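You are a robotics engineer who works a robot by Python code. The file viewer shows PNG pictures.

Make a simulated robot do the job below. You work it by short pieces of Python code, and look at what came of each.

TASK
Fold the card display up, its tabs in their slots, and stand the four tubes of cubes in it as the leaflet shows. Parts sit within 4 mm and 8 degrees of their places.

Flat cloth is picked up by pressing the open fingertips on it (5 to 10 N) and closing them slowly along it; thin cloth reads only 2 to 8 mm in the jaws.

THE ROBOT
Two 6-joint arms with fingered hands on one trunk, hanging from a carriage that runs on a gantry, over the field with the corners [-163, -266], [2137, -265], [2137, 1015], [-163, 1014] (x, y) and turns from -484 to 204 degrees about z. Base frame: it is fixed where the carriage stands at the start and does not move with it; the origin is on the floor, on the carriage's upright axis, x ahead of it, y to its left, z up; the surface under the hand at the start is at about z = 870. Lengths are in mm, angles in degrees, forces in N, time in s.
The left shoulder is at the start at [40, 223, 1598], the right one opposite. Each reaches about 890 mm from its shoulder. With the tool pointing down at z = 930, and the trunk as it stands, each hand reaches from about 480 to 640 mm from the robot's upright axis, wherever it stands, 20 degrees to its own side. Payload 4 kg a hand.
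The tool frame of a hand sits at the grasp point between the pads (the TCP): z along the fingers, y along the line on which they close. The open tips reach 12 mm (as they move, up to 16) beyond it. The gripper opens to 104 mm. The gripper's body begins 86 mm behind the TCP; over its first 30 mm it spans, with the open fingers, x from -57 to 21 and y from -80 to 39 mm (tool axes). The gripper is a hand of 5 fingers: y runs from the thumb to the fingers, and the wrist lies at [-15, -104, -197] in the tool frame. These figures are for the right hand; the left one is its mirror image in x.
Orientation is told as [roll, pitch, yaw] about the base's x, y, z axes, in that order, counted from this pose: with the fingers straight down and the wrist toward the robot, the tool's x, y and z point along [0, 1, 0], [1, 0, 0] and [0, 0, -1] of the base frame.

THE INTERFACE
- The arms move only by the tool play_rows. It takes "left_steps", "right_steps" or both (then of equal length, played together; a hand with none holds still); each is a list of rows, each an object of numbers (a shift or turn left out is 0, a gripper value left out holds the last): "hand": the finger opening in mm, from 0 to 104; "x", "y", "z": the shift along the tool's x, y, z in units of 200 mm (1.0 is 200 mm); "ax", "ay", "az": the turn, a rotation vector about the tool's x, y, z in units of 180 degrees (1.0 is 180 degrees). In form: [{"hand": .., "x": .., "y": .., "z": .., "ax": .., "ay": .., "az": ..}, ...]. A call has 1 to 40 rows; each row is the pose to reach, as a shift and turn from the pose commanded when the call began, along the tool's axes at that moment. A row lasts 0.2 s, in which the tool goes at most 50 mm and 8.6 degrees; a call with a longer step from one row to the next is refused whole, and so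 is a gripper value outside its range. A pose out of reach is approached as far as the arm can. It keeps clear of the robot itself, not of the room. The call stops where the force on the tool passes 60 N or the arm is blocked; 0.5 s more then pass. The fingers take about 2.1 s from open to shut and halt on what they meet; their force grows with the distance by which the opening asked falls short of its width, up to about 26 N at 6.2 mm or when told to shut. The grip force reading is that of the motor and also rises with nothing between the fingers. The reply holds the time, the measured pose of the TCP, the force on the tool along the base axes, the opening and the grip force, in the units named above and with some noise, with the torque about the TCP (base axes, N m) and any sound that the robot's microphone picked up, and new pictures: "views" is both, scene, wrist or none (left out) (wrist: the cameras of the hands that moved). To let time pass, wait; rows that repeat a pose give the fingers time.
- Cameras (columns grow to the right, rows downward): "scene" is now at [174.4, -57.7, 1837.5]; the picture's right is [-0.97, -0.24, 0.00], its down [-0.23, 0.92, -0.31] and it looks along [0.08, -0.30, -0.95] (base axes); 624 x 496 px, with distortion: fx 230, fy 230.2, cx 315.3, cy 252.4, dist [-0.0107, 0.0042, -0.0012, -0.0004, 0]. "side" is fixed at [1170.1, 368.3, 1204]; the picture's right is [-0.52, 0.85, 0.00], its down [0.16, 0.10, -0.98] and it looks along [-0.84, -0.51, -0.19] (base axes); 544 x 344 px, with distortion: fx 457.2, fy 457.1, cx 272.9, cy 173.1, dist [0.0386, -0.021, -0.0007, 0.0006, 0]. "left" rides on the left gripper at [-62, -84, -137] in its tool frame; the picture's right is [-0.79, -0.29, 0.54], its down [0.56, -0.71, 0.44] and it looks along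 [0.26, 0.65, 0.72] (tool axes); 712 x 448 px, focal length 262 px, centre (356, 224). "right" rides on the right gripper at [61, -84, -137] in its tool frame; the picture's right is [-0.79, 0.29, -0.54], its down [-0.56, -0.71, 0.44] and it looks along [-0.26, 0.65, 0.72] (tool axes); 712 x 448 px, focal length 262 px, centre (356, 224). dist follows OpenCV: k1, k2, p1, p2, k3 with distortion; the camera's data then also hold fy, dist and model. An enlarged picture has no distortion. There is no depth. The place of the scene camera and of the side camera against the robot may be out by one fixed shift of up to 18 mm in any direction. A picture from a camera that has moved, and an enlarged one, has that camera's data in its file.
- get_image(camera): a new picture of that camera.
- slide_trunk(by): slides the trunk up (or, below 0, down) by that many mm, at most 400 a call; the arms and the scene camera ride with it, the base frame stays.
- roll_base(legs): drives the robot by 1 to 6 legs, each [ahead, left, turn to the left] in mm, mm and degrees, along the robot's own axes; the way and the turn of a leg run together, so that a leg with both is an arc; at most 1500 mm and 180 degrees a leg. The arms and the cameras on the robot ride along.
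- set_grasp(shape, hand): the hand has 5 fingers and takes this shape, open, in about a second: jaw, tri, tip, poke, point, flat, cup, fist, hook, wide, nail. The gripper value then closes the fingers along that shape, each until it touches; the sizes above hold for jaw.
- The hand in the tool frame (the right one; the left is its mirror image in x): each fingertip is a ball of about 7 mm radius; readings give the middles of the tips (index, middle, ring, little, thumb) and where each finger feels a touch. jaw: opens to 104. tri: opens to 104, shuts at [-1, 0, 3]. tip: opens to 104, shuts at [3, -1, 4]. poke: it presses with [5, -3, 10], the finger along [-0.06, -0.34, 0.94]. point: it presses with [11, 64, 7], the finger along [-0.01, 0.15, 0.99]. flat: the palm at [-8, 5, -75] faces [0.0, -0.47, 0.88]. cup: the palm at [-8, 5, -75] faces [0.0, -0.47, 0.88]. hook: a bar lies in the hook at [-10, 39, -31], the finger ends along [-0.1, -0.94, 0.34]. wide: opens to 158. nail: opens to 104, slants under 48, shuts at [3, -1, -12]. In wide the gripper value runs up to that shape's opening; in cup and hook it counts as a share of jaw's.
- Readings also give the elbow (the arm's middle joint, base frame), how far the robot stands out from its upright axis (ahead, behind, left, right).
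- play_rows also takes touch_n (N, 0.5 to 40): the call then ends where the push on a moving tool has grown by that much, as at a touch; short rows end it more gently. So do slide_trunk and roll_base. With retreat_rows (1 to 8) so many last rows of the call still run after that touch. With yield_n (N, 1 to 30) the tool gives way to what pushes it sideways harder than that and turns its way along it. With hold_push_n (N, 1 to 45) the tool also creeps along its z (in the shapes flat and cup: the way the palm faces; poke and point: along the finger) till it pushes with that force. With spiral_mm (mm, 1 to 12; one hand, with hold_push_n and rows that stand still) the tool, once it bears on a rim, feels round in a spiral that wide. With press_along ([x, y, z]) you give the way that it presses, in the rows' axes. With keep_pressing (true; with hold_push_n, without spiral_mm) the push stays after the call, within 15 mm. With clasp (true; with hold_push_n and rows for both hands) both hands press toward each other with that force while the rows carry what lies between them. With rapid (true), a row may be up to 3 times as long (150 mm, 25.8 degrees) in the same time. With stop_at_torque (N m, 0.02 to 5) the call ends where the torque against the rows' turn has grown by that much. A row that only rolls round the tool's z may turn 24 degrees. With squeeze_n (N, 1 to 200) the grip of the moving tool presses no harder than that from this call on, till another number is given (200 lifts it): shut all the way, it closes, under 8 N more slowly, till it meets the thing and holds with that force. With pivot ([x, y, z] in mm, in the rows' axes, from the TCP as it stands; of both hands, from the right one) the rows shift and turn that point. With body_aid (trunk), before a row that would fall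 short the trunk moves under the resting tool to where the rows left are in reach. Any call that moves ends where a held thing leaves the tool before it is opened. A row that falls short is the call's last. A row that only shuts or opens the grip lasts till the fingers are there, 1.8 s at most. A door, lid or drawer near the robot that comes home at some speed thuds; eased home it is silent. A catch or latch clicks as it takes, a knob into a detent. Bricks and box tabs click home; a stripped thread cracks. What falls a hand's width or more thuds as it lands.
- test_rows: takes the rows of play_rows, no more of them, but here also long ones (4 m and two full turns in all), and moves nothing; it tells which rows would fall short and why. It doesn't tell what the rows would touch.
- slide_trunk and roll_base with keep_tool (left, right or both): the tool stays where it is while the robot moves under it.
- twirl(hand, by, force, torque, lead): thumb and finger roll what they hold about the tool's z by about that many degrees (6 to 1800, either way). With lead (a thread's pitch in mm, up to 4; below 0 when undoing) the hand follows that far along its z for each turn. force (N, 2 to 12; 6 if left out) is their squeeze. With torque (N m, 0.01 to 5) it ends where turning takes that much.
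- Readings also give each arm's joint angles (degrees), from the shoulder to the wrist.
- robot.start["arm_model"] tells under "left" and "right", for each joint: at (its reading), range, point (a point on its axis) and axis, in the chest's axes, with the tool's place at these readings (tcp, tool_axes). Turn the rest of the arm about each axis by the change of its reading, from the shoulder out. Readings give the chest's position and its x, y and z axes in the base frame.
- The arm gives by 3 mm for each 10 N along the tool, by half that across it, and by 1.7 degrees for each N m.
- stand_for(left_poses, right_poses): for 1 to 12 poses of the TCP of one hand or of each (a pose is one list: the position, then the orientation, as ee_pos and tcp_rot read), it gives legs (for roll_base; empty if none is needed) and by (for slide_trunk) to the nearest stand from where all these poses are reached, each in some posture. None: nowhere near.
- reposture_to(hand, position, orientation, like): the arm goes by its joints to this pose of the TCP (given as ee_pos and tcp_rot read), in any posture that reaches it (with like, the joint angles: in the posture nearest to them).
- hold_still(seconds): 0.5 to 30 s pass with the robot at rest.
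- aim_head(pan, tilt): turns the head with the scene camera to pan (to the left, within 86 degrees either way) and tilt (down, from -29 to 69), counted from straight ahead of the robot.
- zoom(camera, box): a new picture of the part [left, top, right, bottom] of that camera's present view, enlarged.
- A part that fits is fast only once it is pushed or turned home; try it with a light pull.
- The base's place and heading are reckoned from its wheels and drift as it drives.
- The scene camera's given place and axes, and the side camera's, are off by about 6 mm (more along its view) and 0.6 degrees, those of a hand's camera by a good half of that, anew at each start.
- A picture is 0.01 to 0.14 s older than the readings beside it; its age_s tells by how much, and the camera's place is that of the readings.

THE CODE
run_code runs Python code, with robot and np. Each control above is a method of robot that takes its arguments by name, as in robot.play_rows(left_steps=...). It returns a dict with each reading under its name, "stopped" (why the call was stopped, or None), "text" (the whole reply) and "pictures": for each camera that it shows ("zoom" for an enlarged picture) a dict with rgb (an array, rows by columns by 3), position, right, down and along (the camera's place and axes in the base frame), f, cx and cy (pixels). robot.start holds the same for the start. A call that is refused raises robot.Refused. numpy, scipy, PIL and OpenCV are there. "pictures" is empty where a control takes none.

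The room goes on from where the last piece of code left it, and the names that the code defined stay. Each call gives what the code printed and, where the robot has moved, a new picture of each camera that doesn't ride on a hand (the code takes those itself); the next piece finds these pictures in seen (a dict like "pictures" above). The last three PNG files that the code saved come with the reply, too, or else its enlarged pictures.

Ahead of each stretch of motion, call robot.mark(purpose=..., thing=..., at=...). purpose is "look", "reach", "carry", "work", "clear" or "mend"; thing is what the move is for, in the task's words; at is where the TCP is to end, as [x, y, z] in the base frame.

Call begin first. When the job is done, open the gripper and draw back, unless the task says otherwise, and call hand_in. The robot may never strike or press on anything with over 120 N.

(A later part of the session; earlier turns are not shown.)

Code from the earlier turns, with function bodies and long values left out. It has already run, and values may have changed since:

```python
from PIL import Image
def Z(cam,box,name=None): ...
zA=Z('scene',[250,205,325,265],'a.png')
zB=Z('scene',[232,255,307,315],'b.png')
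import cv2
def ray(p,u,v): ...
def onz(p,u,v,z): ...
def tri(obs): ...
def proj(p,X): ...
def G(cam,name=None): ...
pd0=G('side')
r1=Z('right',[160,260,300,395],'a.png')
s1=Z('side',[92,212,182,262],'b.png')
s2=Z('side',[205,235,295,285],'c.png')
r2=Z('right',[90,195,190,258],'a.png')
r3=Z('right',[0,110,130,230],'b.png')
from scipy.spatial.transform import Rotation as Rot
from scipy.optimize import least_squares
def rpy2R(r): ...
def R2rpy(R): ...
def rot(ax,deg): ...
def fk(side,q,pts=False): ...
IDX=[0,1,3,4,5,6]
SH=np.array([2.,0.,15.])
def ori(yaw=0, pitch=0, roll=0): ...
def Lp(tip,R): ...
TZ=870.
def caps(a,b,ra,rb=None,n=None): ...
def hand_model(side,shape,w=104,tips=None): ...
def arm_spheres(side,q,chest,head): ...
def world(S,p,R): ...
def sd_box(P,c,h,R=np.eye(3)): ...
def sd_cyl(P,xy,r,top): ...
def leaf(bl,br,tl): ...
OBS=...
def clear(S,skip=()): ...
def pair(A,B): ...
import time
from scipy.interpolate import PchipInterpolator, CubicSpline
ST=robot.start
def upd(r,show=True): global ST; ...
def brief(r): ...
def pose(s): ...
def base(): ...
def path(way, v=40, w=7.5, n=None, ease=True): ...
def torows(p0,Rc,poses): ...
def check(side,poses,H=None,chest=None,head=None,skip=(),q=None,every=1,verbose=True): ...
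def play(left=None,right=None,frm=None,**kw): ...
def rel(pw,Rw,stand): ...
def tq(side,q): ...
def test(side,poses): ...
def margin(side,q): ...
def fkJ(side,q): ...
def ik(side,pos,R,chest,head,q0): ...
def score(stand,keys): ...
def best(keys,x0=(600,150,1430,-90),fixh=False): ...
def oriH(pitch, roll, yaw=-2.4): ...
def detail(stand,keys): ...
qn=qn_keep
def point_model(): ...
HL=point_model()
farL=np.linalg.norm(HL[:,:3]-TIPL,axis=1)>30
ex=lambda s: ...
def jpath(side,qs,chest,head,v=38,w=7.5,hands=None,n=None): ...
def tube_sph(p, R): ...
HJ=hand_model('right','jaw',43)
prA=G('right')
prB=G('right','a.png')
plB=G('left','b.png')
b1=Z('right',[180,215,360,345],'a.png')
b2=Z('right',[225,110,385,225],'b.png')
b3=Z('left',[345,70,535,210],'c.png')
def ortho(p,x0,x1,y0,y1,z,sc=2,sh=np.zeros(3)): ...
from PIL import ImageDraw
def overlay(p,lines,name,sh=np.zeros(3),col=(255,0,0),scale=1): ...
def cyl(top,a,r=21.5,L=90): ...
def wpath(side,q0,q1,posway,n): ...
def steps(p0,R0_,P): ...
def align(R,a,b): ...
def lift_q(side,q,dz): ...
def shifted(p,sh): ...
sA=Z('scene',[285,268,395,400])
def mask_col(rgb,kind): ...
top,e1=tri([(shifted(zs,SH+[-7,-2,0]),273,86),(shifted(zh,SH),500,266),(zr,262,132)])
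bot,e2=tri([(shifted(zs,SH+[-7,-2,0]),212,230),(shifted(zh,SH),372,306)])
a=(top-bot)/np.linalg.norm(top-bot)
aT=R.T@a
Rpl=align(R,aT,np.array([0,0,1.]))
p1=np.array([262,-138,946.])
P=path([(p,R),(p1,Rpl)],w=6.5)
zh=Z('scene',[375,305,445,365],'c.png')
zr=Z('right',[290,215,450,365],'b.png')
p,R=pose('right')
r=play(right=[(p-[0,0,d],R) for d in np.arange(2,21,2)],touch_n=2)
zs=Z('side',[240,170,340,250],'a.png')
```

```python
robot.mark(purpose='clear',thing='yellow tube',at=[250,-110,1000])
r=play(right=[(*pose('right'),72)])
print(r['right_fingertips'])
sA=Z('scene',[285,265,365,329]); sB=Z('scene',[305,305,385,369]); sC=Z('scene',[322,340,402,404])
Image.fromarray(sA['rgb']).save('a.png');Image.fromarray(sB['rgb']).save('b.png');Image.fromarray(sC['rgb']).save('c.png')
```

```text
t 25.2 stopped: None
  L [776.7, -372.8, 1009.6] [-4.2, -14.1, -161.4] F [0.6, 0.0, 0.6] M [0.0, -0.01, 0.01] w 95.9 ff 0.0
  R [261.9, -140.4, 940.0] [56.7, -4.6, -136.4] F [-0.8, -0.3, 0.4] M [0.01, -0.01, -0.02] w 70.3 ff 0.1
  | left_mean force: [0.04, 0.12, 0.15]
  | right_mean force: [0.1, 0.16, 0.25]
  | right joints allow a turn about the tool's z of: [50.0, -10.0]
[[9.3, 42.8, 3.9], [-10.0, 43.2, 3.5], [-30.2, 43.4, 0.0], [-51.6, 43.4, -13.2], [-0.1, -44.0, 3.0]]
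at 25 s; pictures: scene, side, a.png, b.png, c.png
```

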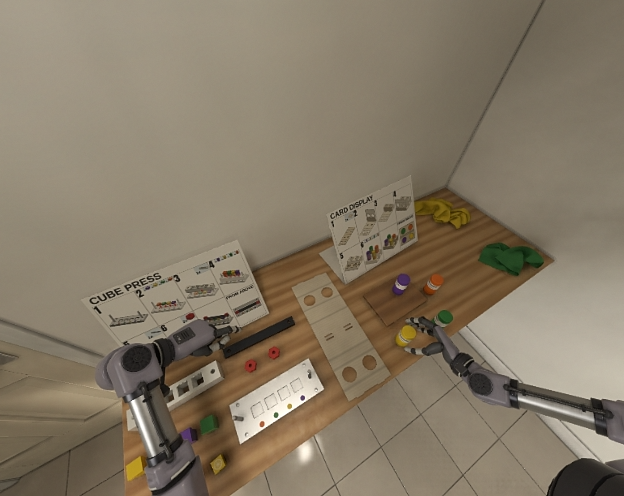

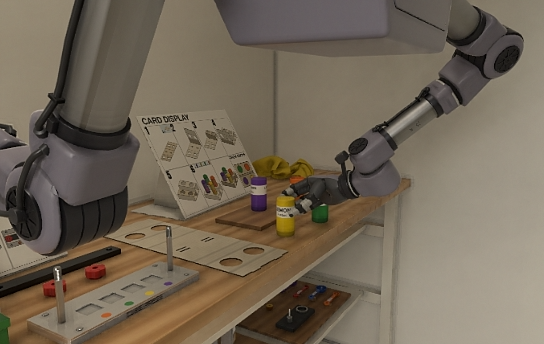

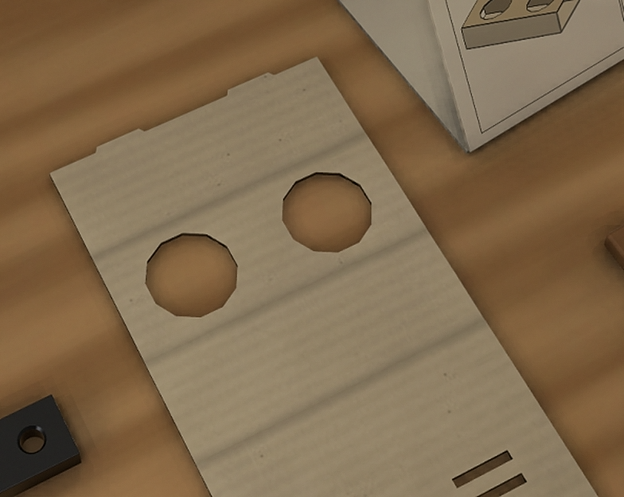

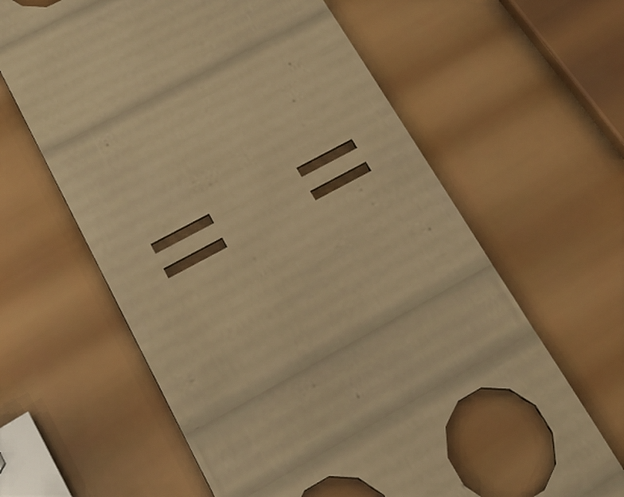

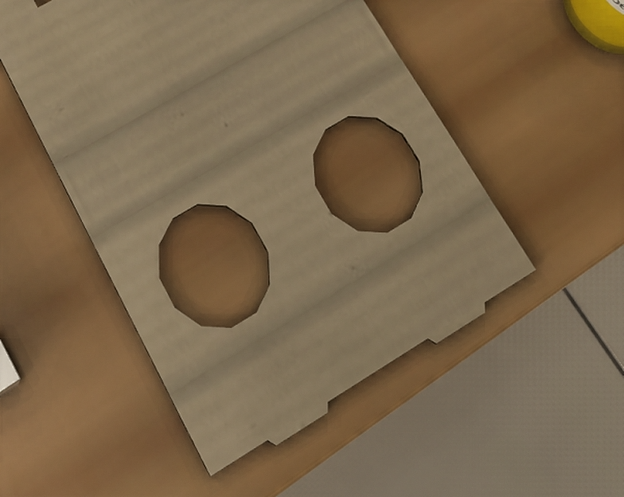

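```python
def card2w(C,pts):
    # C=(x,y,yawdeg); pts (u,s,h) h above card top
    a=np.radians(C[2]); U=np.array([np.cos(a),np.sin(a),0]); S=np.array([np.sin(a),-np.cos(a),0]); pts=np.atleast_2d(pts)
    return np.array([C[0],C[1],CZ])+pts[:,:1]*U+pts[:,1:2]*S+pts[:,2:3]*np.array([0,0,1.])
def w2card(C,X):
    a=np.radians(C[2]); U=np.array([np.cos(a),np.sin(a),0]); S=np.array([np.sin(a),-np.cos(a),0]); d=np.array(X)-np.array([C[0],C[1],CZ]); return np.stack([d@U,d@S,d[...,2]],-1)
CZ=873.
def feat(d):
    W,sF,sN,uh,hF,hN,sl,sw,so=d
    F={'farP':(W/2,sF),'farM':(-W/2,sF),'nearP':(W/2,sN),'nearM':(-W/2,sN),'hP':(uh,hF),'hM':(-uh,hF),'hnP':(uh,hN),'hnM':(-uh,hN)}
    for sg,nm in ((1,'P'),(-1,'M')):
        for rs,rn in ((1,'F'),(-1,'N')):
            for a,an in ((1,'p'),(-1,'m')):
                for b,bn in ((1,'f'),(-1,'n')): F[nm+rn+an+bn]=(sg*uh+a*sl/2,rs*so+b*sw/2)
    return F
O={'sceneNow':[(sA,'farP',50,174),(sA,'farM',318,57),(sA,'hP',191.5,275),(sA,'hM',327,212),(sB,'PFpf',151,244),(sB,'PFmf',210,214),(sB,'PNpn',168,278),(sB,'PNmn',227,246),(sB,'MFpf',297,168),(sB,'MFmf',352,139.5),(sB,'MNpn',315,199.5),(sB,'MNmn',371,170),(sC,'nearP',211,475),(sC,'nearM',536,269),(sC,'hnP',214.5,266),(sC,'hnM',368,174)],
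'scene0':[(zA,'farP',185,57),(zA,'farM',446,125),(zB,'nearP',49,374),(zB,'nearM',340,463),(zA,'hP',202,204),(zA,'hM',332,240),(zB,'hnP',166,281),(zB,'hnM',305,322),(zA,'PFpf',85,438),(zA,'PNmn',127,481)],
'rightB':[(b2,'farP',326,33),(b2,'farM',611,290),(b2,'hP',300,212),(b2,'hM',466,350),(b1,'PFpf',138,54.5),(b1,'PNpn',96,96),(b1,'PFmf',228,116),(b1,'PNmn',191,158),(b1,'MFpf',357,204),(b1,'MNpn',326,248),(prB,'hnP',73,393)],
'rightA':[(prA,'farP',258,183.5),(prA,'farM',315.5,230),(prA,'hnP',103.5,384),(prA,'hnM',164,412),(prA,'nearP',7,431)],
'right0':[(r1,'farP',545,101),(r1,'farM',359,417),(r1,'hP',357,80),(r1,'hM',242,229),(r3,'nearP',117,62),(r3,'hnP',163,224),(r2,'PNpn',366,155),(r2,'PNmn',237,253),(r2,'PFpf',441,202),(r2,'PFmf',317,302)],
'leftB':[(b3,'PFpf',448,265),(b3,'PNpn',484,251),(b3,'PFmf',441,235),(b3,'farM',95,296),(b3,'hP',187,354),(b3,'hM',196,282),(plB,'nearP',655,94)],
'side':[(s1,'farP',32,157),(s1,'farM',348,61),(s1,'hP',259,167),(s2,'nearP',230,269),(s2,'nearM',503,118),(s2,'hnP',156,186),(s2,'hnM',294,117)]}
def corr(p,c):
    # c: shift in base (3), small turn in the base axes (3, deg)
    q=dict(p); q['position']=np.array(p['position'])+c[:3]; M=Rot.from_rotvec(np.radians(c[3:6])).as_matrix()
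    for k in ('right','down','along'): q[k]=M@np.array(p[k])
    return q
def toolcorr(p,Rt,c): return corr(p,np.r_[Rt@c[:3],Rt@c[3:]])
RtA=rpy2R([-2.8,0.1,-89.5]);Rt0=rpy2R([0,-0.1,0.1]);RtL=rpy2R([-4.2,-14.1,-161.4])
def resid(x,show=False):
    F=feat(x[:9]); Cn=x[9:12]; C0=x[12:15]; cs=x[15:21]; c0=x[21:27]; cr=x[27:33]; cl=x[33:39]; cd=x[39:45]; out=[]
    for k,L in O.items():
        e=[]
        for p,nm,u,v in L:
            C=C0 if k in('scene0','right0') else Cn
            q={'sceneNow':lambda:corr(p,cs),'scene0':lambda:corr(p,c0),'rightB':lambda:toolcorr(p,RtA,cr),'rightA':lambda:toolcorr(p,RtA,cr),'right0':lambda:toolcorr(p,Rt0,cr),'leftB':lambda:toolcorr(p,RtL,cl),'side':lambda:corr(p,cd)}[k]()
            X=card2w(C,list(F[nm])+[0])[0]; dist=np.linalg.norm(X-q['position'])
            e+=list((proj(q,X)[0]-[u,v])*dist/q['f']/max(0.6,dist/q['f']))
        if show: print(k,np.round(np.sqrt(np.mean(np.square(e))),2))
        out+=e
    pr=[(cs[:3]-SH)/10,cs[3:]/.6,(c0[:3]-SH)/10,c0[3:]/.6,cr[:3]/2.5,cr[3:]/.3,cl[:3]/2.5,cl[3:]/.3,(cd[:3]-SH)/10,cd[3:]/.6,(Cn-C0)/[8,8,.5]]
    return np.r_[out,np.concatenate(pr)]
x0=np.r_[156,238,-193,38,153,-130,30,4.6,6, 430,-280,-2.5, 436,-278,-2.5, SH,0,0,0, SH,0,0,0, np.zeros(12), SH,0,0,0]
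s=least_squares(resid,x0);resid(s.x,True);x=s.x
np.set_printoptions(precision=2)
print('dims',x[:9],'\nC',x[9:12],x[12:15],'\nscene',x[15:21],x[21:27],'\nright',x[27:33],'left',x[33:39],'\nside',x[39:45])
CARD=x[9:12].copy();DIM=x[:9].copy();CAL={'scene':x[15:21].copy(),'right':x[27:33].copy(),'left':x[33:39].copy(),'side':x[39:45].copy()}
def cortho(p,C,u0=-90,u1=90,s0=-205,s1=250,h=0,sc=2):
    us=np.arange(u1,u0,-1/sc);ss=np.arange(s1,s0,-1/sc);U,S=np.meshgrid(us,ss)
    uv=proj(p,card2w(C,np.c_[U.ravel(),S.ravel(),np.full(U.size,h)])).reshape(*U.shape,2).astype(np.float32)
    return cv2.remap(p['rgb'],uv[...,0],uv[...,1],cv2.INTER_CUBIC),us,ss
ims=[cortho(corr(p,CAL['scene']),CARD,sc=4) for p in (sA,sB,sC)]
o=ims[0][0].copy();ss=ims[0][2];us=ims[0][1]
o[ss<45]=ims[1][0][ss<45];o[ss<-55]=ims[2][0][ss<-55]
Image.fromarray(o).resize((540,1365)).save('a.png')
g=o.mean(2); prof=g[:,(np.abs(us)<11)|((np.abs(us)>64)&(np.abs(us)<75))].mean(1)
from scipy.ndimage import gaussian_filter1d
from scipy.signal import find_peaks
pf=gaussian_filter1d(prof,5)-gaussian_filter1d(prof,50); pk,_=find_peaks(-pf,prominence=3);print(ss[pk],pf[pk])
```

```text
sceneNow 0.33
scene0 0.4
rightB 0.63
rightA 0.54
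right0 0.98
leftB 0.64
side 0.55
dims [  155.96   237.72  -191.99    37.99   153.64  -131.8     29.77  2756.26 -1369.94] 
C [ 432.15 -278.89   -2.69] [ 436.41 -275.87   -2.57] 
scene [-1.96 -1.31  9.26 -0.26 -0.15 -0.32] [ 3.54  0.79  9.13  0.05 -0.19 -0.3 ] 
right [ 1.47 -0.49 -1.11  0.06  0.03 -0.03] left [-0.51  0.26  0.22  0.24 -0.28 -0.17] 
side [-7.3  -0.39 11.27 -0.07 -0.02 -0.09]
[ 240.5   207.75  184.75  145.5   122.75   91.25   67.5    46.     -2.75  -63.75  -99.75 -141.25 -162.5  -194.  ] [-22.69   0.04 -11.61  -0.75 -11.3   -1.27 -12.01  -8.64  -1.42 -18.48  -9.38  -0.66  -9.39 -23.11]
at 25 s; pictures: a.png
```

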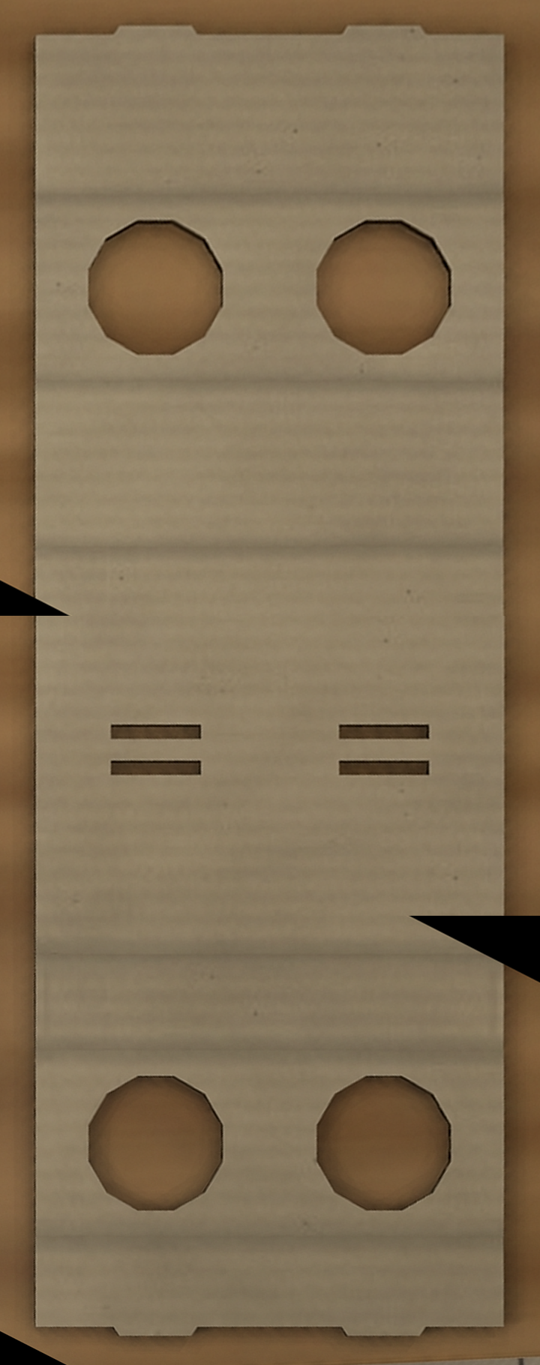

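```python
np.set_printoptions(precision=1)
OBS['yellow']=lambda P:sd_cyl(P,[265,-143],22,960)
cw=lambda u,s,h=0: card2w(CARD,[u,s,h])[0]
def oriH(pitch,roll): return ori(CARD[2],pitch,roll)
RL=ori(-72,12,-4)
K1={'right':[(cw(-5,228,12),oriH(-15,3)),(cw(-5,160,65),oriH(0,12)),(cw(-10,130,78),oriH(45,15))],'left':[(Lp(cw(68,140,7),RL),RL),(Lp(cw(68,140,40),RL),RL),(Lp(cw(68,90,7),RL),RL)]}
for x0 in [(600,200,1330,-89.4),(600,150,1400,-89.4)]:
    b=best(K1,x0=x0,fixh=True); detail(b,K1)
```

```text
[ 585.  206. 1333.  -89.] [10.  6.  1.  6.  4. -3.]
   r [ 416. -506.  885.] e3 [ 57.  -8.  26.  -6. -61.  12.] m 12.0 wrist [ 393. -452. 1102.] elb [ 411. -157. 1216.]
   r [ 420. -438.  938.] e0 [ 29.  -9.  82.  -1. -73.   9.] m 6.0 wrist [ 369. -332. 1128.] elb [ 417.  -28. 1051.]
   r [ 416. -408.  951.] e0 [  3.  -9. 100.  18. -23. -16.] m 1.0 wrist [ 360. -200. 1009.] elb [416. 114. 995.]
   l [ 558. -413.  863.] e0 [ 45. -15.  42.  36. -71. -70.] m 6.0 wrist [ 703. -397. 1033.] elb [ 722.  -89. 1119.]
   l [ 558. -413.  896.] e0 [ 43. -16.  51.  34. -76. -65.] m 4.0 wrist [ 703. -397. 1066.] elb [ 717.  -80. 1111.]
   l [ 560. -363.  863.] e0 [ 31. -18.  65.  31. -80. -66.] m -3.0 wrist [ 705. -347. 1033.] elb [ 707.  -29. 1068.]
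[ 563.  146. 1441.  -89.] [ 3. -1.  1.  5.  2. -2.]
   r [ 416. -506.  885.] e0 [ 50. -10.  17. -10. -45.  17.] m 3.0 wrist [ 393. -455. 1102.] elb [ 401. -174. 1246.]
   r [ 420. -438.  938.] e0 [ 16. -12.  81.  -4. -59.   8.] m -1.0 wrist [ 369. -332. 1128.] elb [ 412.  -18. 1126.]
   r [ 416. -408.  951.] e0 [ -6.  -8.  94.  51. -11. -49.] m 1.0 wrist [ 360. -200. 1009.] elb [ 389.  107. 1099.]
   l [ 558. -413.  863.] e0 [ 37. -12.  37.  41. -63. -81.] m 5.0 wrist [ 703. -397. 1033.] elb [ 715. -117. 1189.]
   l [ 558. -413.  896.] e0 [ 32. -14.  52.  37. -70. -75.] m 2.0 wrist [ 703. -396. 1066.] elb [ 708.  -95. 1173.]
   l [ 560. -363.  863.] e0 [ 22. -14.  61.  36. -71. -76.] m -2.0 wrist [ 705. -347. 1033.] elb [ 704.  -46. 1144.]
at 25 s; pictures: none, as the robot has not moved
```

```python
RL=ori(-80,14,-2)
K1={'right':[(cw(-5,228,12),oriH(-15,3)),(cw(-5,160,65),oriH(0,16)),(cw(-10,130,78),oriH(45,22))],'left':[(Lp(cw(68,140,7),RL),RL),(Lp(cw(68,140,40),RL),RL),(Lp(cw(68,90,7),RL),RL)]}
b=best(K1,x0=(575,215,1325,-89.4),fixh=True); detail(b,K1)
for p_,R_ in K1['left']:
    S=world(HL,p_,R_)[farL]; print({k:round(float((f(S[:,:3])-S[:,3]).min())) for k,f in OBS.items() if (f(S[:,:3])-S[:,3]).min()<50})
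```

```text
[ 584.  239. 1046.  -89.] [ 9. 10.  7.  8.  8.  5.]
   r [ 416. -506.  885.] e0 [ 84.  -8.  23.  -3. -85.  12.] m 9.0 wrist [ 393. -455. 1102.] elb [ 412. -145. 1040.]
   r [ 420. -438.  938.] e0 [  60.   -7.   84.    4. -105.   16.] m 10.0 wrist [ 356. -331. 1124.] elb [ 407. -113.  899.]
   r [ 416. -408.  951.] e0 [ 31.  -8. 118.  10. -66.   3.] m 7.0 wrist [ 338. -205. 1003.] elb [412.  -3. 769.]
   l [ 558. -423.  861.] e0 [ 65. -15.  56.  41. -98. -53.] m 8.0 wrist [ 708. -418. 1027.] elb [ 720. -113.  931.]
   l [ 558. -423.  894.] e0 [  68.  -15.   57.   42. -100.  -50.] m 8.0 wrist [ 708. -418. 1060.] elb [ 720. -118.  947.]
   l [ 560. -373.  861.] e0 [  54.  -18.   77.   38. -107.  -47.] m 5.0 wrist [ 711. -368. 1027.] elb [704. -84. 880.]
{'table': 13, 'leafCube': 33, 'bar': 8}
{'table': 46, 'leafCube': 44, 'bar': 40}
{'table': 13, 'bar': 1, 'knobs': 38}
at 25 s; pictures: none, as the robot has not moved
```

```python
print('bar',tri([(b3,219,423),(prB,222,125)]),tri([(b3,281,406),(prB,204,139)]),tri([(b3,219,423),(b2,38,56)]))
print('plate corner',tri([(b3,577,309),(prB,82,196)]),'post',tri([(plB,556,93),(corr(pd0,CAL['side']),168,226)]))
print('cube leaflet',onz(prB,202,72,870), 'card leaflet',onz(corr(sA,CAL['scene']),468,152,870))
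```

```text
bar (array([ 548.5, -408.9,  882.2]), [2.2320561622090382, 2.2320561622090533]) (array([ 548.9, -378.1,  878.9]), [1.7766529696597004, 1.77665296965949]) (array([ 548. , -409.7,  882.5]), [1.396501232838255, 1.3965012328379534])
plate corner (array([ 565.2, -254.2,  884.9]), [0.7741131865861607, 0.7741131865860404]) post (array([ 589.1, -203.5,  967.7]), [0.999311348467904, 0.999311348467774])
cube leaflet [ 617.5 -469.   870. ] card leaflet [ 304.6 -425.5  870. ]
at 25 s; pictures: none, as the robot has not moved
```

```python
OBS['bar']=lambda P:sd_box(P,[672,-392,TZ],[124,17,11]);OBS['post1']=lambda P:sd_cyl(P,[590,-202],7,972);OBS['plate']=lambda P:sd_box(P,[693,-201,TZ],[128,53,15])
OBS['leafCube']=leaf([617,-469,TZ],[1040,-469,TZ],[616,-615,1137]);OBS['leafCard']=leaf([305,-426,TZ],[-120,-458,TZ],[317,-575,1146])
p,R=pose('right');ch,h=base();q0=np.array(ST['right_joint angles'])
DB=np.array([-101,46,-68.])
Rsc=oriH(-15,3)
qa=ik('right',p-R[:,2]*30+[0,0,14],R,ch,h,q0)[0]
qe=ik('right',cw(-5,215,85)-DB,Rsc,ch,h,qn['right'])[0]
print(q0,qa,qe)
qs=[q0,qa]
for f,zt in ((0.25,1010),(0.5,1030),(0.75,1035)):
    qm=qa+(qe-qa)*f; qm=lift_q('right',qm,zt-(fk('right',qm)[0][2]+ch[2])); qs.append(qm)
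qs.append(qe);print(np.array(qs).round())
P=jpath('right',qs,ch,h,v=44,w=8)
print(np.array([a[0] for a in P]).round().T,steps(p,R,P))
H72=hand_model('right','jaw',72)
A,_=check('right',P,H72); print([clear(a) for a in A][:8]); print(test('right',P)[:200])
```

```text
[-57.4  60.4   0.  117.5 105.7  31.   12.4] [-74.4  81.6   0.  122.  107.2  54.3  24.3] [ 54.8  -9.    0.   42.7  -6.6 -75.7  11.4]
[[-57.  60.   0. 118. 106.  31.  12.]
 [-74.  82.   0. 122. 107.  54.  24.]
 [-43.  64.   0. 108.  79.  22.  21.]
 [-23.  65.   0. 104.  50. -11.  18.]
 [ 11.  20.   0.  97.  22. -43.  15.]
 [ 55.  -9.   0.  43.  -7. -76.  11.]]
[[ 252.  245.  237.  226.  221.  221.  222.  220.  213.  202.  184.  167.  189.  225.  263.  299.  328.  358.  393.  431.  465.  492.  512.  518.]
 [-130. -121. -144. -181. -216. -245. -266. -282. -296. -311. -329. -355. -379. -401. -423. -446. -474. -504. -530. -546. -553. -552. -544. -539.]
 [ 947.  963.  975.  980.  983.  988.  995. 1000. 1005. 1013. 1027. 1044. 1033. 1023. 1020. 1026. 1041. 1051. 1049. 1041. 1033. 1028. 1026. 1026.]] (np.float64(43.56554663265657), np.float64(7.925284203460493))
right n 24 ikerr 0.2 margin (np.float64(-5.1), 'J0', 1) clear (-7, 'leafCard', 17) q end [ 55.  -9.  43.  -7. -76.  11.]
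[(15, 'yellow'), (21, 'yellow'), (3, 'yellow'), (0, 'yellow'), (16, 'yellow'), (10, 'purple'), (15, 'purple'), (26, 'purple')]
right hand would fall short: row 2, 3 (row 2: joint 1 at its end (1 is at the shoulder); short by 9.0 mm and 0.0 degrees; another posture of the arm reaches the last pose; with body_aid the robot look
at 25 s; pictures: scene, side
```

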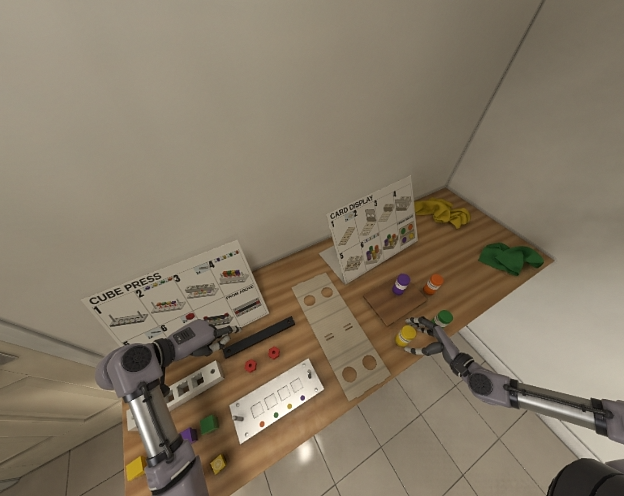

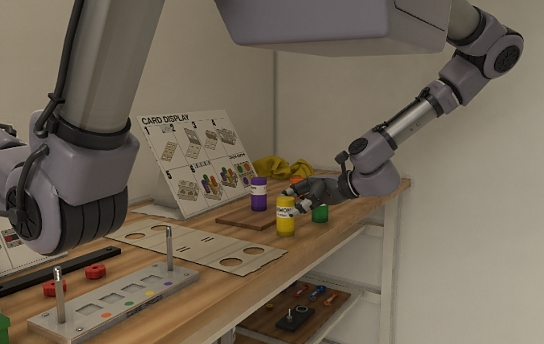

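```python
def allclear(S,obs):
    return np.array([(f(S[:,:3])-S[:,3]).min() for f in obs])
def plan(side,q0,q1,H,nk=4,ns=16,dmin=28,skip=(),extra=(),chest=None,head=None,init=None):
    c0,h0=base(); chest=c0 if chest is None else chest; head=h0 if head is None else head; C=rot([0,0,1],head)
    obs=[f for k,f in OBS.items() if k not in skip and k not in('blocks',)]+list(extra)
    def sph(q):
        T,RR,PP,J=fkJ(side,q); T=C@T+chest; PW=PP@C.T+chest
        a5=C@(J[3:,3]/200); a5=a5*np.sign(a5@(PW[5]-PW[4])); e=PW[4]+a5*((PW[5]-PW[4])@a5)
        return T,C@RR,np.vstack([world(H,T,C@RR),np.r_[e,52][None],np.r_[(e+PW[4])/2,42][None],np.r_[PW[3],60][None]])
    cA=allclear(sph(q0)[2],obs);cB=allclear(sph(q1)[2],obs)
    tk=np.linspace(0,1,nk+2); ts=np.r_[0,0.02,np.linspace(0,1,ns)[1:-1],0.98,1]
    def curve(x):
        K=np.zeros((nk+2,7));K[0]=q0;K[-1]=q1;K[1:-1][:,IDX]=x.reshape(nk,6); return CubicSpline(tk,K,bc_type='natural')
    def f(x):
        cs=curve(x);Q=cs(ts);r=[];TT=[];RR=[]
        for t,q in zip(ts,Q):
            T,R_,S=sph(q);TT.append(T);RR.append(R_)
            need=np.minimum(dmin,np.minimum(cA-1+t*120,cB-1+(1-t)*120))
            r+=[np.maximum(need-allclear(S,obs),0)*12,np.maximum(3-margin(side,q),0)*25]
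        dt=np.sqrt(np.diff(ts))[:,None];RR=Rot.from_matrix(RR)
        r+=[(np.diff(TT,axis=0)/dt).ravel()*.5,(np.diff(Q,axis=0)/dt).ravel()*.5,(np.degrees((RR[:-1].inv()*RR[1:]).as_rotvec())/dt).ravel()*1.2]
        return np.concatenate(r)
    x0=(init if init is not None else np.array([q0+(q1-q0)*t for t in tk[1:-1]]))[:,IDX].ravel()
    s=least_squares(f,x0,max_nfev=25,diff_step=1e-3,x_scale=10)
    return curve(s.x)(np.linspace(0,1,25))
t0=time.time()
qs=plan('right',q0,qe,H72,init=np.array([lift_q('right',q0+(qe-q0)*t,90) for t in (.2,.4,.6,.8)]))
print(time.time()-t0)
P=jpath('right',qs,ch,h,v=44,w=8)
print(np.array([a[0] for a in P]).round().T,steps(p,R,P))
A,_=check('right',P,H72); print([clear(a) for a in A]); print(test('right',P)[:200])
```

```text
7.654958724975586
[[ 275.  300.  326.  341.  345.  351.  363.  381.  399.  414.  432.  451.  470.  485.  499.  512.  518.]
 [-153. -175. -198. -228. -255. -282. -309. -338. -367. -395. -421. -448. -478. -503. -521. -535. -539.]
 [ 952.  977. 1002. 1016. 1014. 1005.  997.  997. 1003. 1009. 1012. 1014. 1015. 1015. 1017. 1022. 1026.]] (np.float64(42.48989901452963), np.float64(7.692663241070578))
right n 17 ikerr 0.2 margin (np.float64(9.2), 'J0', 0) clear (11, 'yellow', 0) q end [ 55.  -9.  43.  -7. -76.  11.]
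[(11, 'yellow'), (18, 'yellow'), (36, 'yellow'), (52, 'yellow'), (52, 'yellow'), (52, 'yellow'), (54, 'yellow'), (72, 'yellow'), (75, 'leafCard'), (65, 'leafCard'), (57, 'leafCard'), (61, 'leafCard'), (70, 'leafCard'), (86, 'leafCard'), (92, 'wall'), (77, 'wall'), (72, 'wall')]
every row is in reach
right fingertips at the last pose, as now bent (base frame): [[527.0, -579.0, 1011.0], [508.0, -579.0, 1010.0], [487.0, -578.0, 1012.0], [465.0, -580.0, 1024.0], [521.0, -495.0,
at 25 s; pictures: scene, side
```

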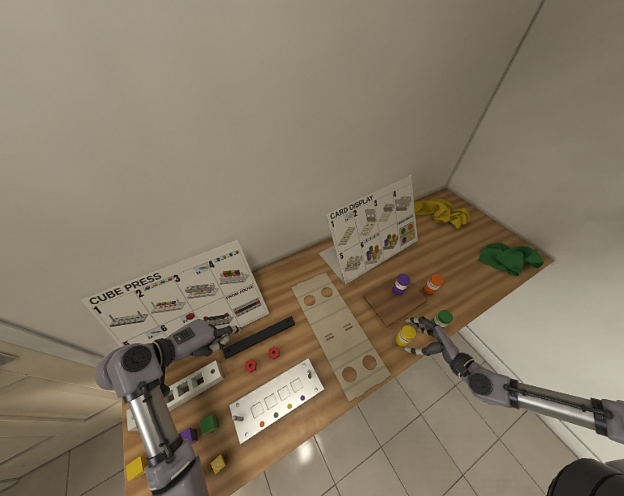

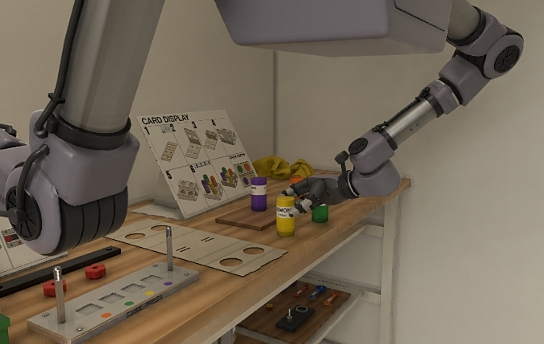

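```python
D=path([(p,R)]+[a[:2] for a in P[:4]],v=5,w=1)
cl=[clear(world(H72,a[0],a[1]))[0] for a in D];print(cl)
if min(cl)>=9:
    robot.mark(purpose='reach',thing='card display',at=cw(-5,228,12).tolist())
    play(right=P)
    r=upd(robot.roll_base(legs=[[-47,-101,0]]),False)
    r=upd(robot.slide_trunk(by=-68)); print(r['robot x, y, heading'],r['chest position'])
    r=upd(robot.set_grasp(shape='nail',hand='right')); print(r['right_fingertips'],r['right_joint angles'])
    G('right','a.png');G('left','b.png')
```

```text
[12, 12, 12, 11, 11, 11, 11, 12, 14, 16, 17, 18, 18, 18, 19, 20, 21, 24, 26, 29, 33, 36, 40, 43, 45, 47, 49, 50, 52, 52]
t 29.1 stopped: None
  L [776.4, -372.6, 1009.5] [-4.2, -14.1, -161.4] F [0.2, 0.3, -0.9] M [0.0, 0.02, 0.01] w 95.9 ff 0.1
  R [517.7, -538.2, 1024.8] [3.0, 15.2, -92.6] F [-0.7, -0.4, -0.2] M [-0.01, -0.01, -0.05] w 70.7 ff 0.0
  | right joints allow a turn about the tool's z of: [40.0, -40.0]
t 31.9 stopped: None
  L [675.6, -327.5, 942.1] [-4.1, -14.1, -161.3] F [0.3, -0.1, 0.1] M [0.01, 0.0, 0.03] w 95.9 ff 0.1
  R [416.6, -493.3, 957.0] [3.2, 15.1, -92.5] F [-0.1, 0.5, 0.1] M [-0.01, -0.05, 0.0] w 70.7 ff 0.1
[576.3, 211.6, -89.4] [579.2, 209.3, 1333.7]
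t 32.8 stopped: None
  L [676.1, -327.9, 940.8] [-4.1, -14.1, -161.3] F [-0.6, -1.0, 0.0] M [0.0, -0.05, 0.0] w 95.9 ff 0.1
  R [417.0, -492.3, 957.4] [3.2, 15.1, -92.5] F [-0.1, 0.5, 0.4] M [-0.01, 0.03, 0.02] w 93.9 ff 0.2
[[11.1, 58.2, 3.1], [-9.7, -4.0, -42.0], [-26.2, -7.3, -52.2], [-41.8, -9.9, -55.3], [0.0, -60.4, 1.3]] [54.8, -8.8, 0.0, 42.4, -6.3, -75.4, 11.3]
at 34 s; pictures: scene, side, a.png, b.png
```

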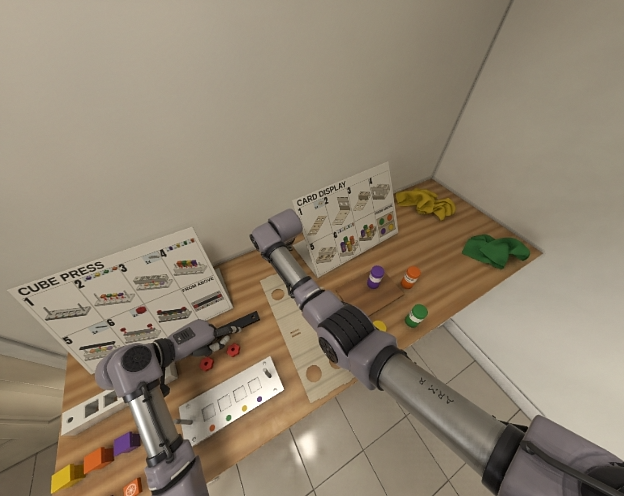

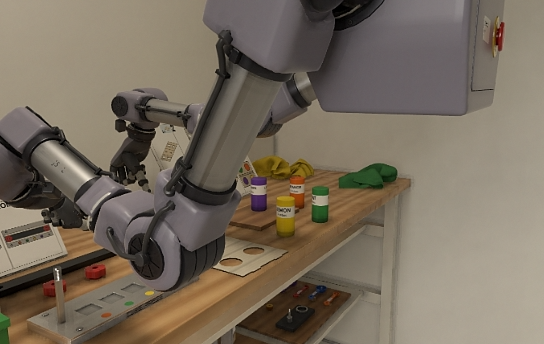

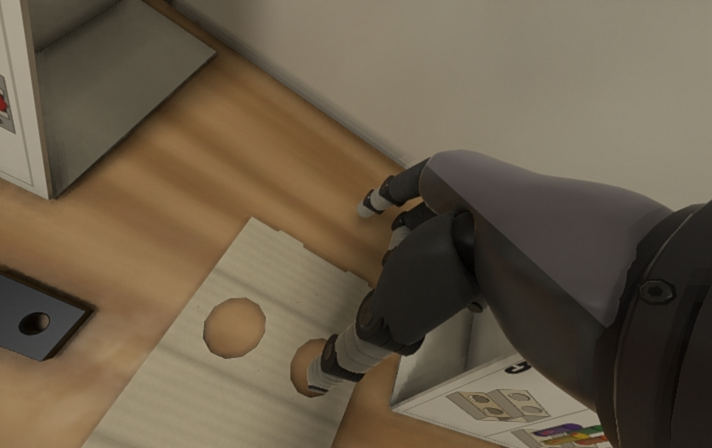

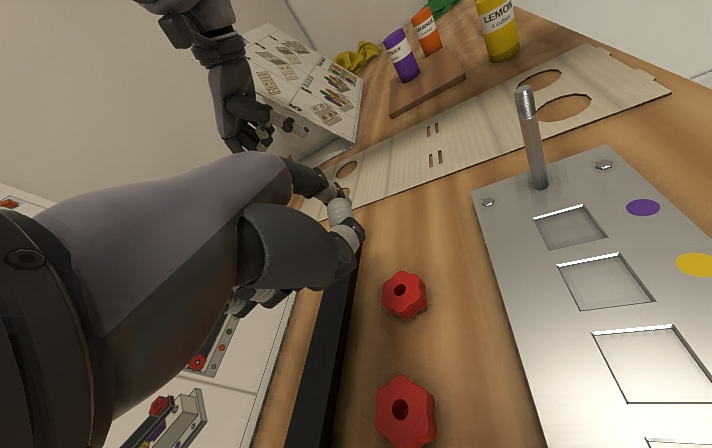

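```python
def cal(p,cam):
    if cam in('right','left'): return toolcorr(p,pose(cam)[1],CAL[cam])
    return corr(p,CAL[cam])
def ZC(cam,box,name=None): return cal(Z(cam,box,name),cam)
def GC(cam,name=None): return cal(G(cam,name),cam)
S0=-0.4
def chain(sg,ang):
    # hinge points (s,h) of a flap; h from the card's top face, hinges at mid thickness
    Ls=[55,62,53.5] if sg>0 else [32,62,30.5]
    P=[np.array([sg*68+S0,-1.5])];D=[];a=0
    for L,t in zip(Ls,ang):
        a+=np.radians(t);d=np.array([sg*np.cos(a),np.sin(a)]);n=np.array([-sg*np.sin(a),np.cos(a)]);D.append((d,n));P.append(P[-1]+L*d)
    return P,D
def fp(sg,ang,k,l,off,u=0):
    # point on panel k (0 outer,1 top,2 inner), l along it, off along its inner normal
    P,D=chain(sg,ang);x=P[k]+l*D[k][0]+off*D[k][1];return np.array([u,x[0],x[1]])
def card_lines(C,aF=(0,0,0),aN=(0,0,0),faces=(1.5,)):
    L=[[(78,68+S0,0),(-78,68+S0,0),(-78,-68+S0,0),(78,-68+S0,0),(78,68+S0,0)]]
    for u in(38,-38):
        for s_ in(6,-6): L.append([(u+a*15,s_+b*2.3,0) for a,b in((1,1),(-1,1),(-1,-1),(1,-1),(1,1))])
    for sg,ang in((1,aF),(-1,aN)):
        Ls=[55,62,53.5] if sg>0 else [32,62,30.5]
        for off in faces:
            for k in range(3): L.append([fp(sg,ang,k,l,off,u) for l,u in((0,78),(Ls[k],78),(Ls[k],-78),(0,-78),(0,78))])
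            for u in(38,-38):
                L.append([fp(sg,ang,1,31+23.2*np.sin(t),off,u+23.2*np.cos(t)) for t in np.radians(np.arange(15,376,30))])
                L.append([fp(sg,ang,2,Ls[2]+dl,off,u+du) for dl,du in((0,14),(3,12),(3,-12),(0,-14))])
    return [card2w(C,np.array(l,float)) for l in L]
def overlay(p,lines,name,sh=np.zeros(3),col=(255,0,0),scale=1):
    im=Image.fromarray(p['rgb'])
    if scale!=1: im=im.resize((im.width*scale,im.height*scale),Image.LANCZOS)
    d=ImageDraw.Draw(im)
    for L in lines:
        L=np.array(L)-sh
        for a,b in zip(L[:-1],L[1:]):
            if min((a-p['position'])@p['along'],(b-p['position'])@p['along'])<15: continue
            uv=(proj(p,[a,b])+0.5)*scale-0.5; d.line([tuple(x) for x in uv],fill=col,width=1)
    im.save(name)
c1=ZC('right',[170,195,400,390]);c2=ZC('left',[330,30,690,240])
overlay(c1,card_lines(CARD),'a.png');overlay(c2,card_lines(CARD),'b.png')
```

```text
at 36 s; pictures: a.png, b.png
```

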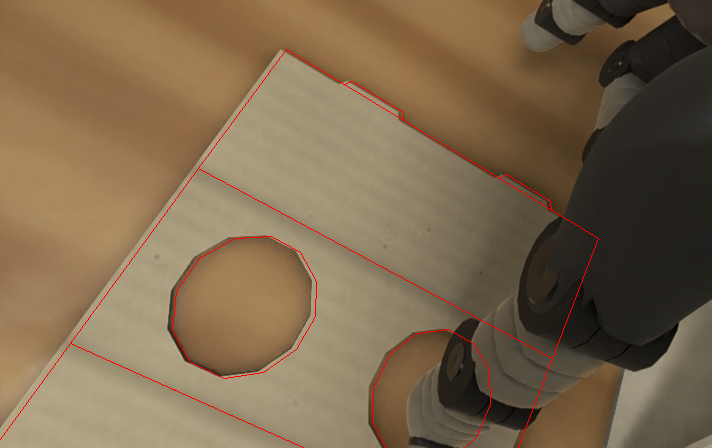

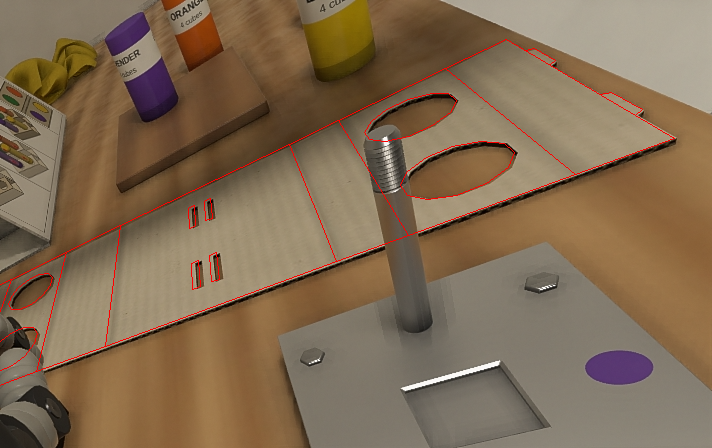

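```python
CARD=CARD+[1.2,0.6,0]
RL=ori(-80,11,-2)
def nail_model(w=36):
    return hand_model('right','nail',tips=[[6,w/2+6,-8],[-9.7,-4,-42],[-26,-7,-52],[-42,-10,-55],[0,-w/2-6,-8]])
HN=nail_model()
PL=path([pose('left'),(Lp(cw(68,138,45),RL),RL),(Lp(cw(68,140,17),RL),RL)],v=32)
PR=path([pose('right')+(94,),(cw(-7,226,24),Rsc,38)],n=len(PL))
A,_=check('right',PR,HN);B,_=check('left',PL,HL);print(min(pair(a,b) for a,b in zip(A,B)))
t=robot.test_rows(left_steps=torows(*pose('left'),PL),right_steps=torows(*pose('right'),PR))['text'];print(t[:150])
if t.startswith('every'):
    r=play(left=PL,right=PR,squeeze_n=8);print(r['right_fingertips'],r['left_fingertips'])
    c1=ZC('right',[240,180,440,380],'a.png');c2=ZC('left',[200,60,420,260],'b.png');GC('right','c.png')
```

```text
right n 7 ikerr 0.4 margin (np.float64(-7.3), 'J2', 6) clear (22, 'table', 6) q end [ 67.  -8.   7.  -6. -52.  14.]
left n 7 ikerr 0.1 margin (np.float64(5.1), 'J1', 2) clear (13, 'table', 6) q end [ 58. -13.  21.  42. -68. -82.]
82.6089528371076
every row is in reach
left fingertips at the last pose, as now bent (base frame): [[498.0, -422.0, 887.0], [580.0, -430.0, 929.0], [587.0, -446.0, 934
t 40.6 stopped: None
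  L [562.7, -422.6, 876.5] [-2.2, -10.8, -169.7] F [-0.5, -0.2, -0.3] M [-0.01, -0.06, 0.03] w 95.9 ff 0.0
  R [416.1, -501.9, 896.4] [3.2, 15.1, -92.5] F [0.6, 0.8, 0.2] M [0.0, 0.0, 0.0] w 37.1 ff 0.1
  | left joints allow a turn about the tool's z of: [0.0, -30.0]
  | right joints allow a turn about the tool's z of: [0.0, 0.0]
[[7.2, 25.0, -10.8], [-10.1, -4.1, -47.4], [-26.4, -7.1, -56.2], [-41.9, -9.9, -62.0], [0.6, -27.6, -13.4]] [[-11.1, 63.0, -0.1], [10.5, -6.5, -57.2], [26.1, -10.0, -63.4], [42.0, -10.9, -67.2], [-17.2, 30.8, -26.5]]
at 41 s; pictures: scene, side, a.png, b.png, c.png
```

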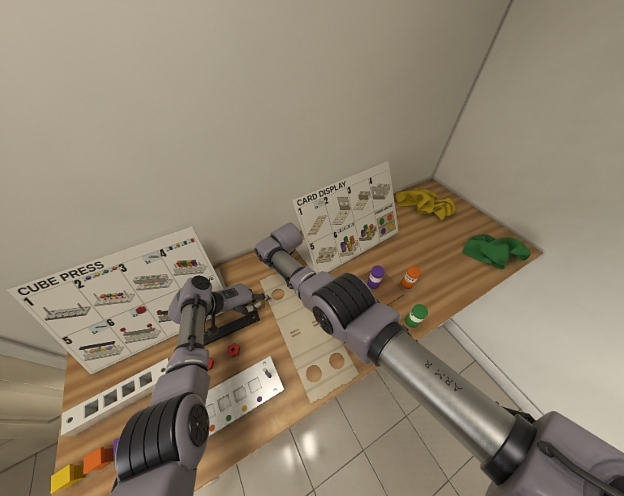

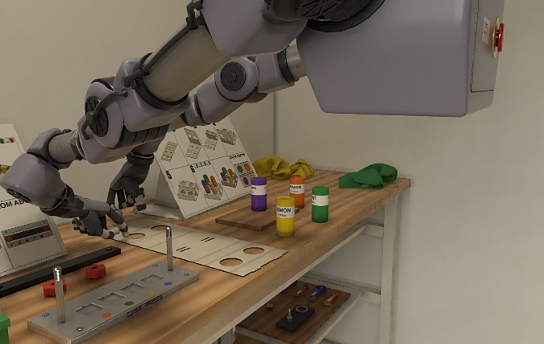

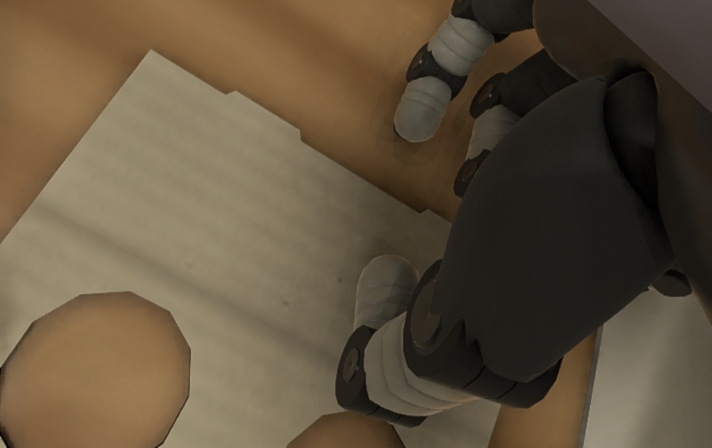

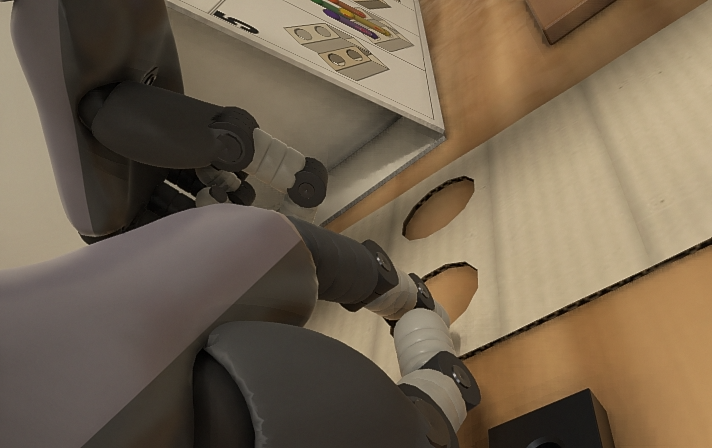

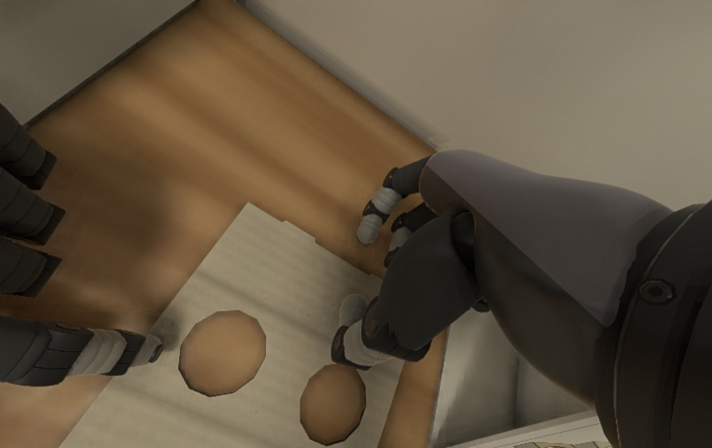

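```python
d1=ZC('side',[100,175,170,245],'a.png');d2=ZC('right',[340,205,400,255],'b.png');d3=ZC('scene',[235,275,300,325],'c.png')
p,R=pose('right');print(p+R@np.array(ST['right_fingertips'][0]),p+R@np.array(ST['right_fingertips'][4]))
print(proj(d1,p+R@np.array(ST['right_fingertips'][0])),proj(d2,p+R@np.array(ST['right_fingertips'][0])),proj(d1,p+R@np.array(ST['right_fingertips'][4])))
ch,h=base()
K={'right':[(p-[0,-8,22],R),(cw(-5,160,65),oriH(0,16)),(cw(-10,130,78),oriH(45,22))],'left':[(pose('left')[0]-[0,0,7],RL),(Lp(cw(68,90,7),RL),RL)]}
for dz,dy in((-60,0),(-40,-15),(-20,-25)): print(dz,dy);detail((ch[0],ch[1]+dy,ch[2]+dz,h),K)
```

```text
[ 421.5 -529.2  900.7] [ 417.  -478.8  916.5]
[[200.5 195. ]] [[317.8 302.3]] [[275.7 176.4]]
-60 0
   r [ 416. -494.  874.] e0 [ 55.  -9.  38.  -6. -71.  11.] m 14.0 wrist [ 392. -443. 1091.] elb [ 412. -128. 1102.]
   r [ 421. -438.  938.] e0 [ 33.  -8.  88.   2. -82.  11.] m 7.0 wrist [ 357. -330. 1124.] elb [ 409.  -42. 1002.]
   r [ 417. -408.  951.] e0 [  6.  -7. 108.  24. -33. -13.] m 3.0 wrist [ 339. -205. 1003.] elb [397. 102. 935.]
   l [ 563. -423.  870.] e0 [ 50. -15.  46.  36. -82. -70.] m 8.0 wrist [ 704. -420. 1043.] elb [ 719. -102. 1080.]
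   l [ 563. -372.  865.] e0 [ 37. -17.  68.  32. -90. -67.] m -0.0 wrist [ 704. -369. 1038.] elb [ 703.  -49. 1027.]
-40 -15
   r [ 416. -494.  874.] e0 [ 50.  -9.  43.  -7. -72.  11.] m 14.0 wrist [ 392. -443. 1091.] elb [ 413. -128. 1099.]
   r [ 421. -438.  938.] e0 [ 29.  -9.  90.   2. -81.  11.] m 6.0 wrist [ 357. -330. 1124.] elb [ 411.  -40. 1010.]
   r [ 417. -408.  951.] e0 [  3.  -6. 108.  26. -31. -15.] m 3.0 wrist [ 339. -205. 1003.] elb [396. 105. 952.]
   l [ 563. -423.  870.] e0 [ 46. -15.  50.  35. -82. -71.] m 6.0 wrist [ 704. -420. 1043.] elb [ 717. -102. 1081.]
   l [ 563. -372.  865.] e0 [ 33. -18.  70.  31. -90. -68.] m -2.0 wrist [ 704. -369. 1038.] elb [ 700.  -49. 1035.]
-20 -25
   r [ 416. -494.  874.] e0 [ 48.  -9.  45.  -7. -71.  11.] m 13.0 wrist [ 392. -443. 1091.] elb [ 414. -128. 1105.]
   r [ 421. -438.  938.] e0 [ 27.  -9.  90.   2. -79.  10.] m 4.0 wrist [ 357. -330. 1124.] elb [ 411.  -36. 1021.]
   r [ 417. -408.  951.] e0 [  1.  -6. 107.  29. -28. -18.] m 4.0 wrist [ 339. -205. 1003.] elb [394. 108. 970.]
   l [ 563. -423.  870.] e0 [ 43. -15.  50.  35. -81. -72.] m 5.0 wrist [ 704. -420. 1043.] elb [ 716. -104. 1091.]
   l [ 563. -372.  865.] e0 [ 31. -18.  70.  31. -88. -70.] m -3.0 wrist [ 704. -369. 1038.] elb [ 700.  -50. 1047.]
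at 41 s; pictures: a.png, b.png, c.png
```

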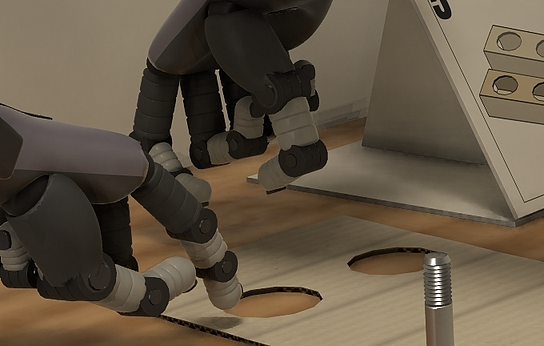

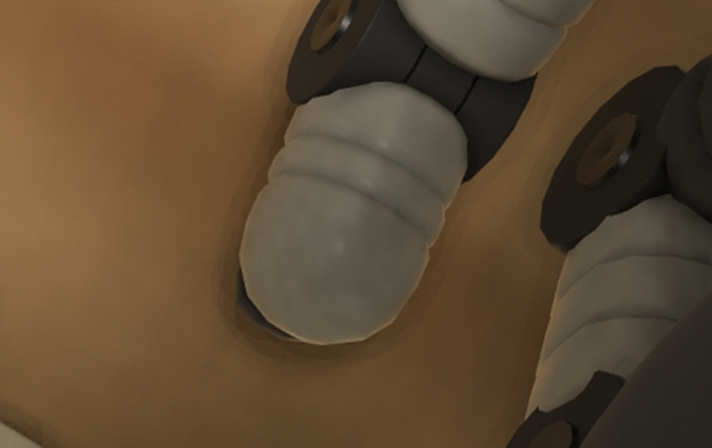

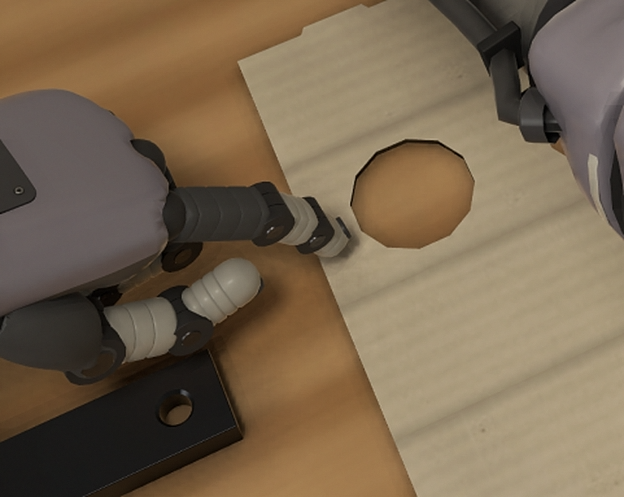

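```python
ZC('right',[100,315,190,385],'a.png');ZC('left',[270,120,350,175],'b.png');ZC('side',[122,188,150,206],'c.png');
```

```text
at 41 s; pictures: a.png, b.png, c.png
```

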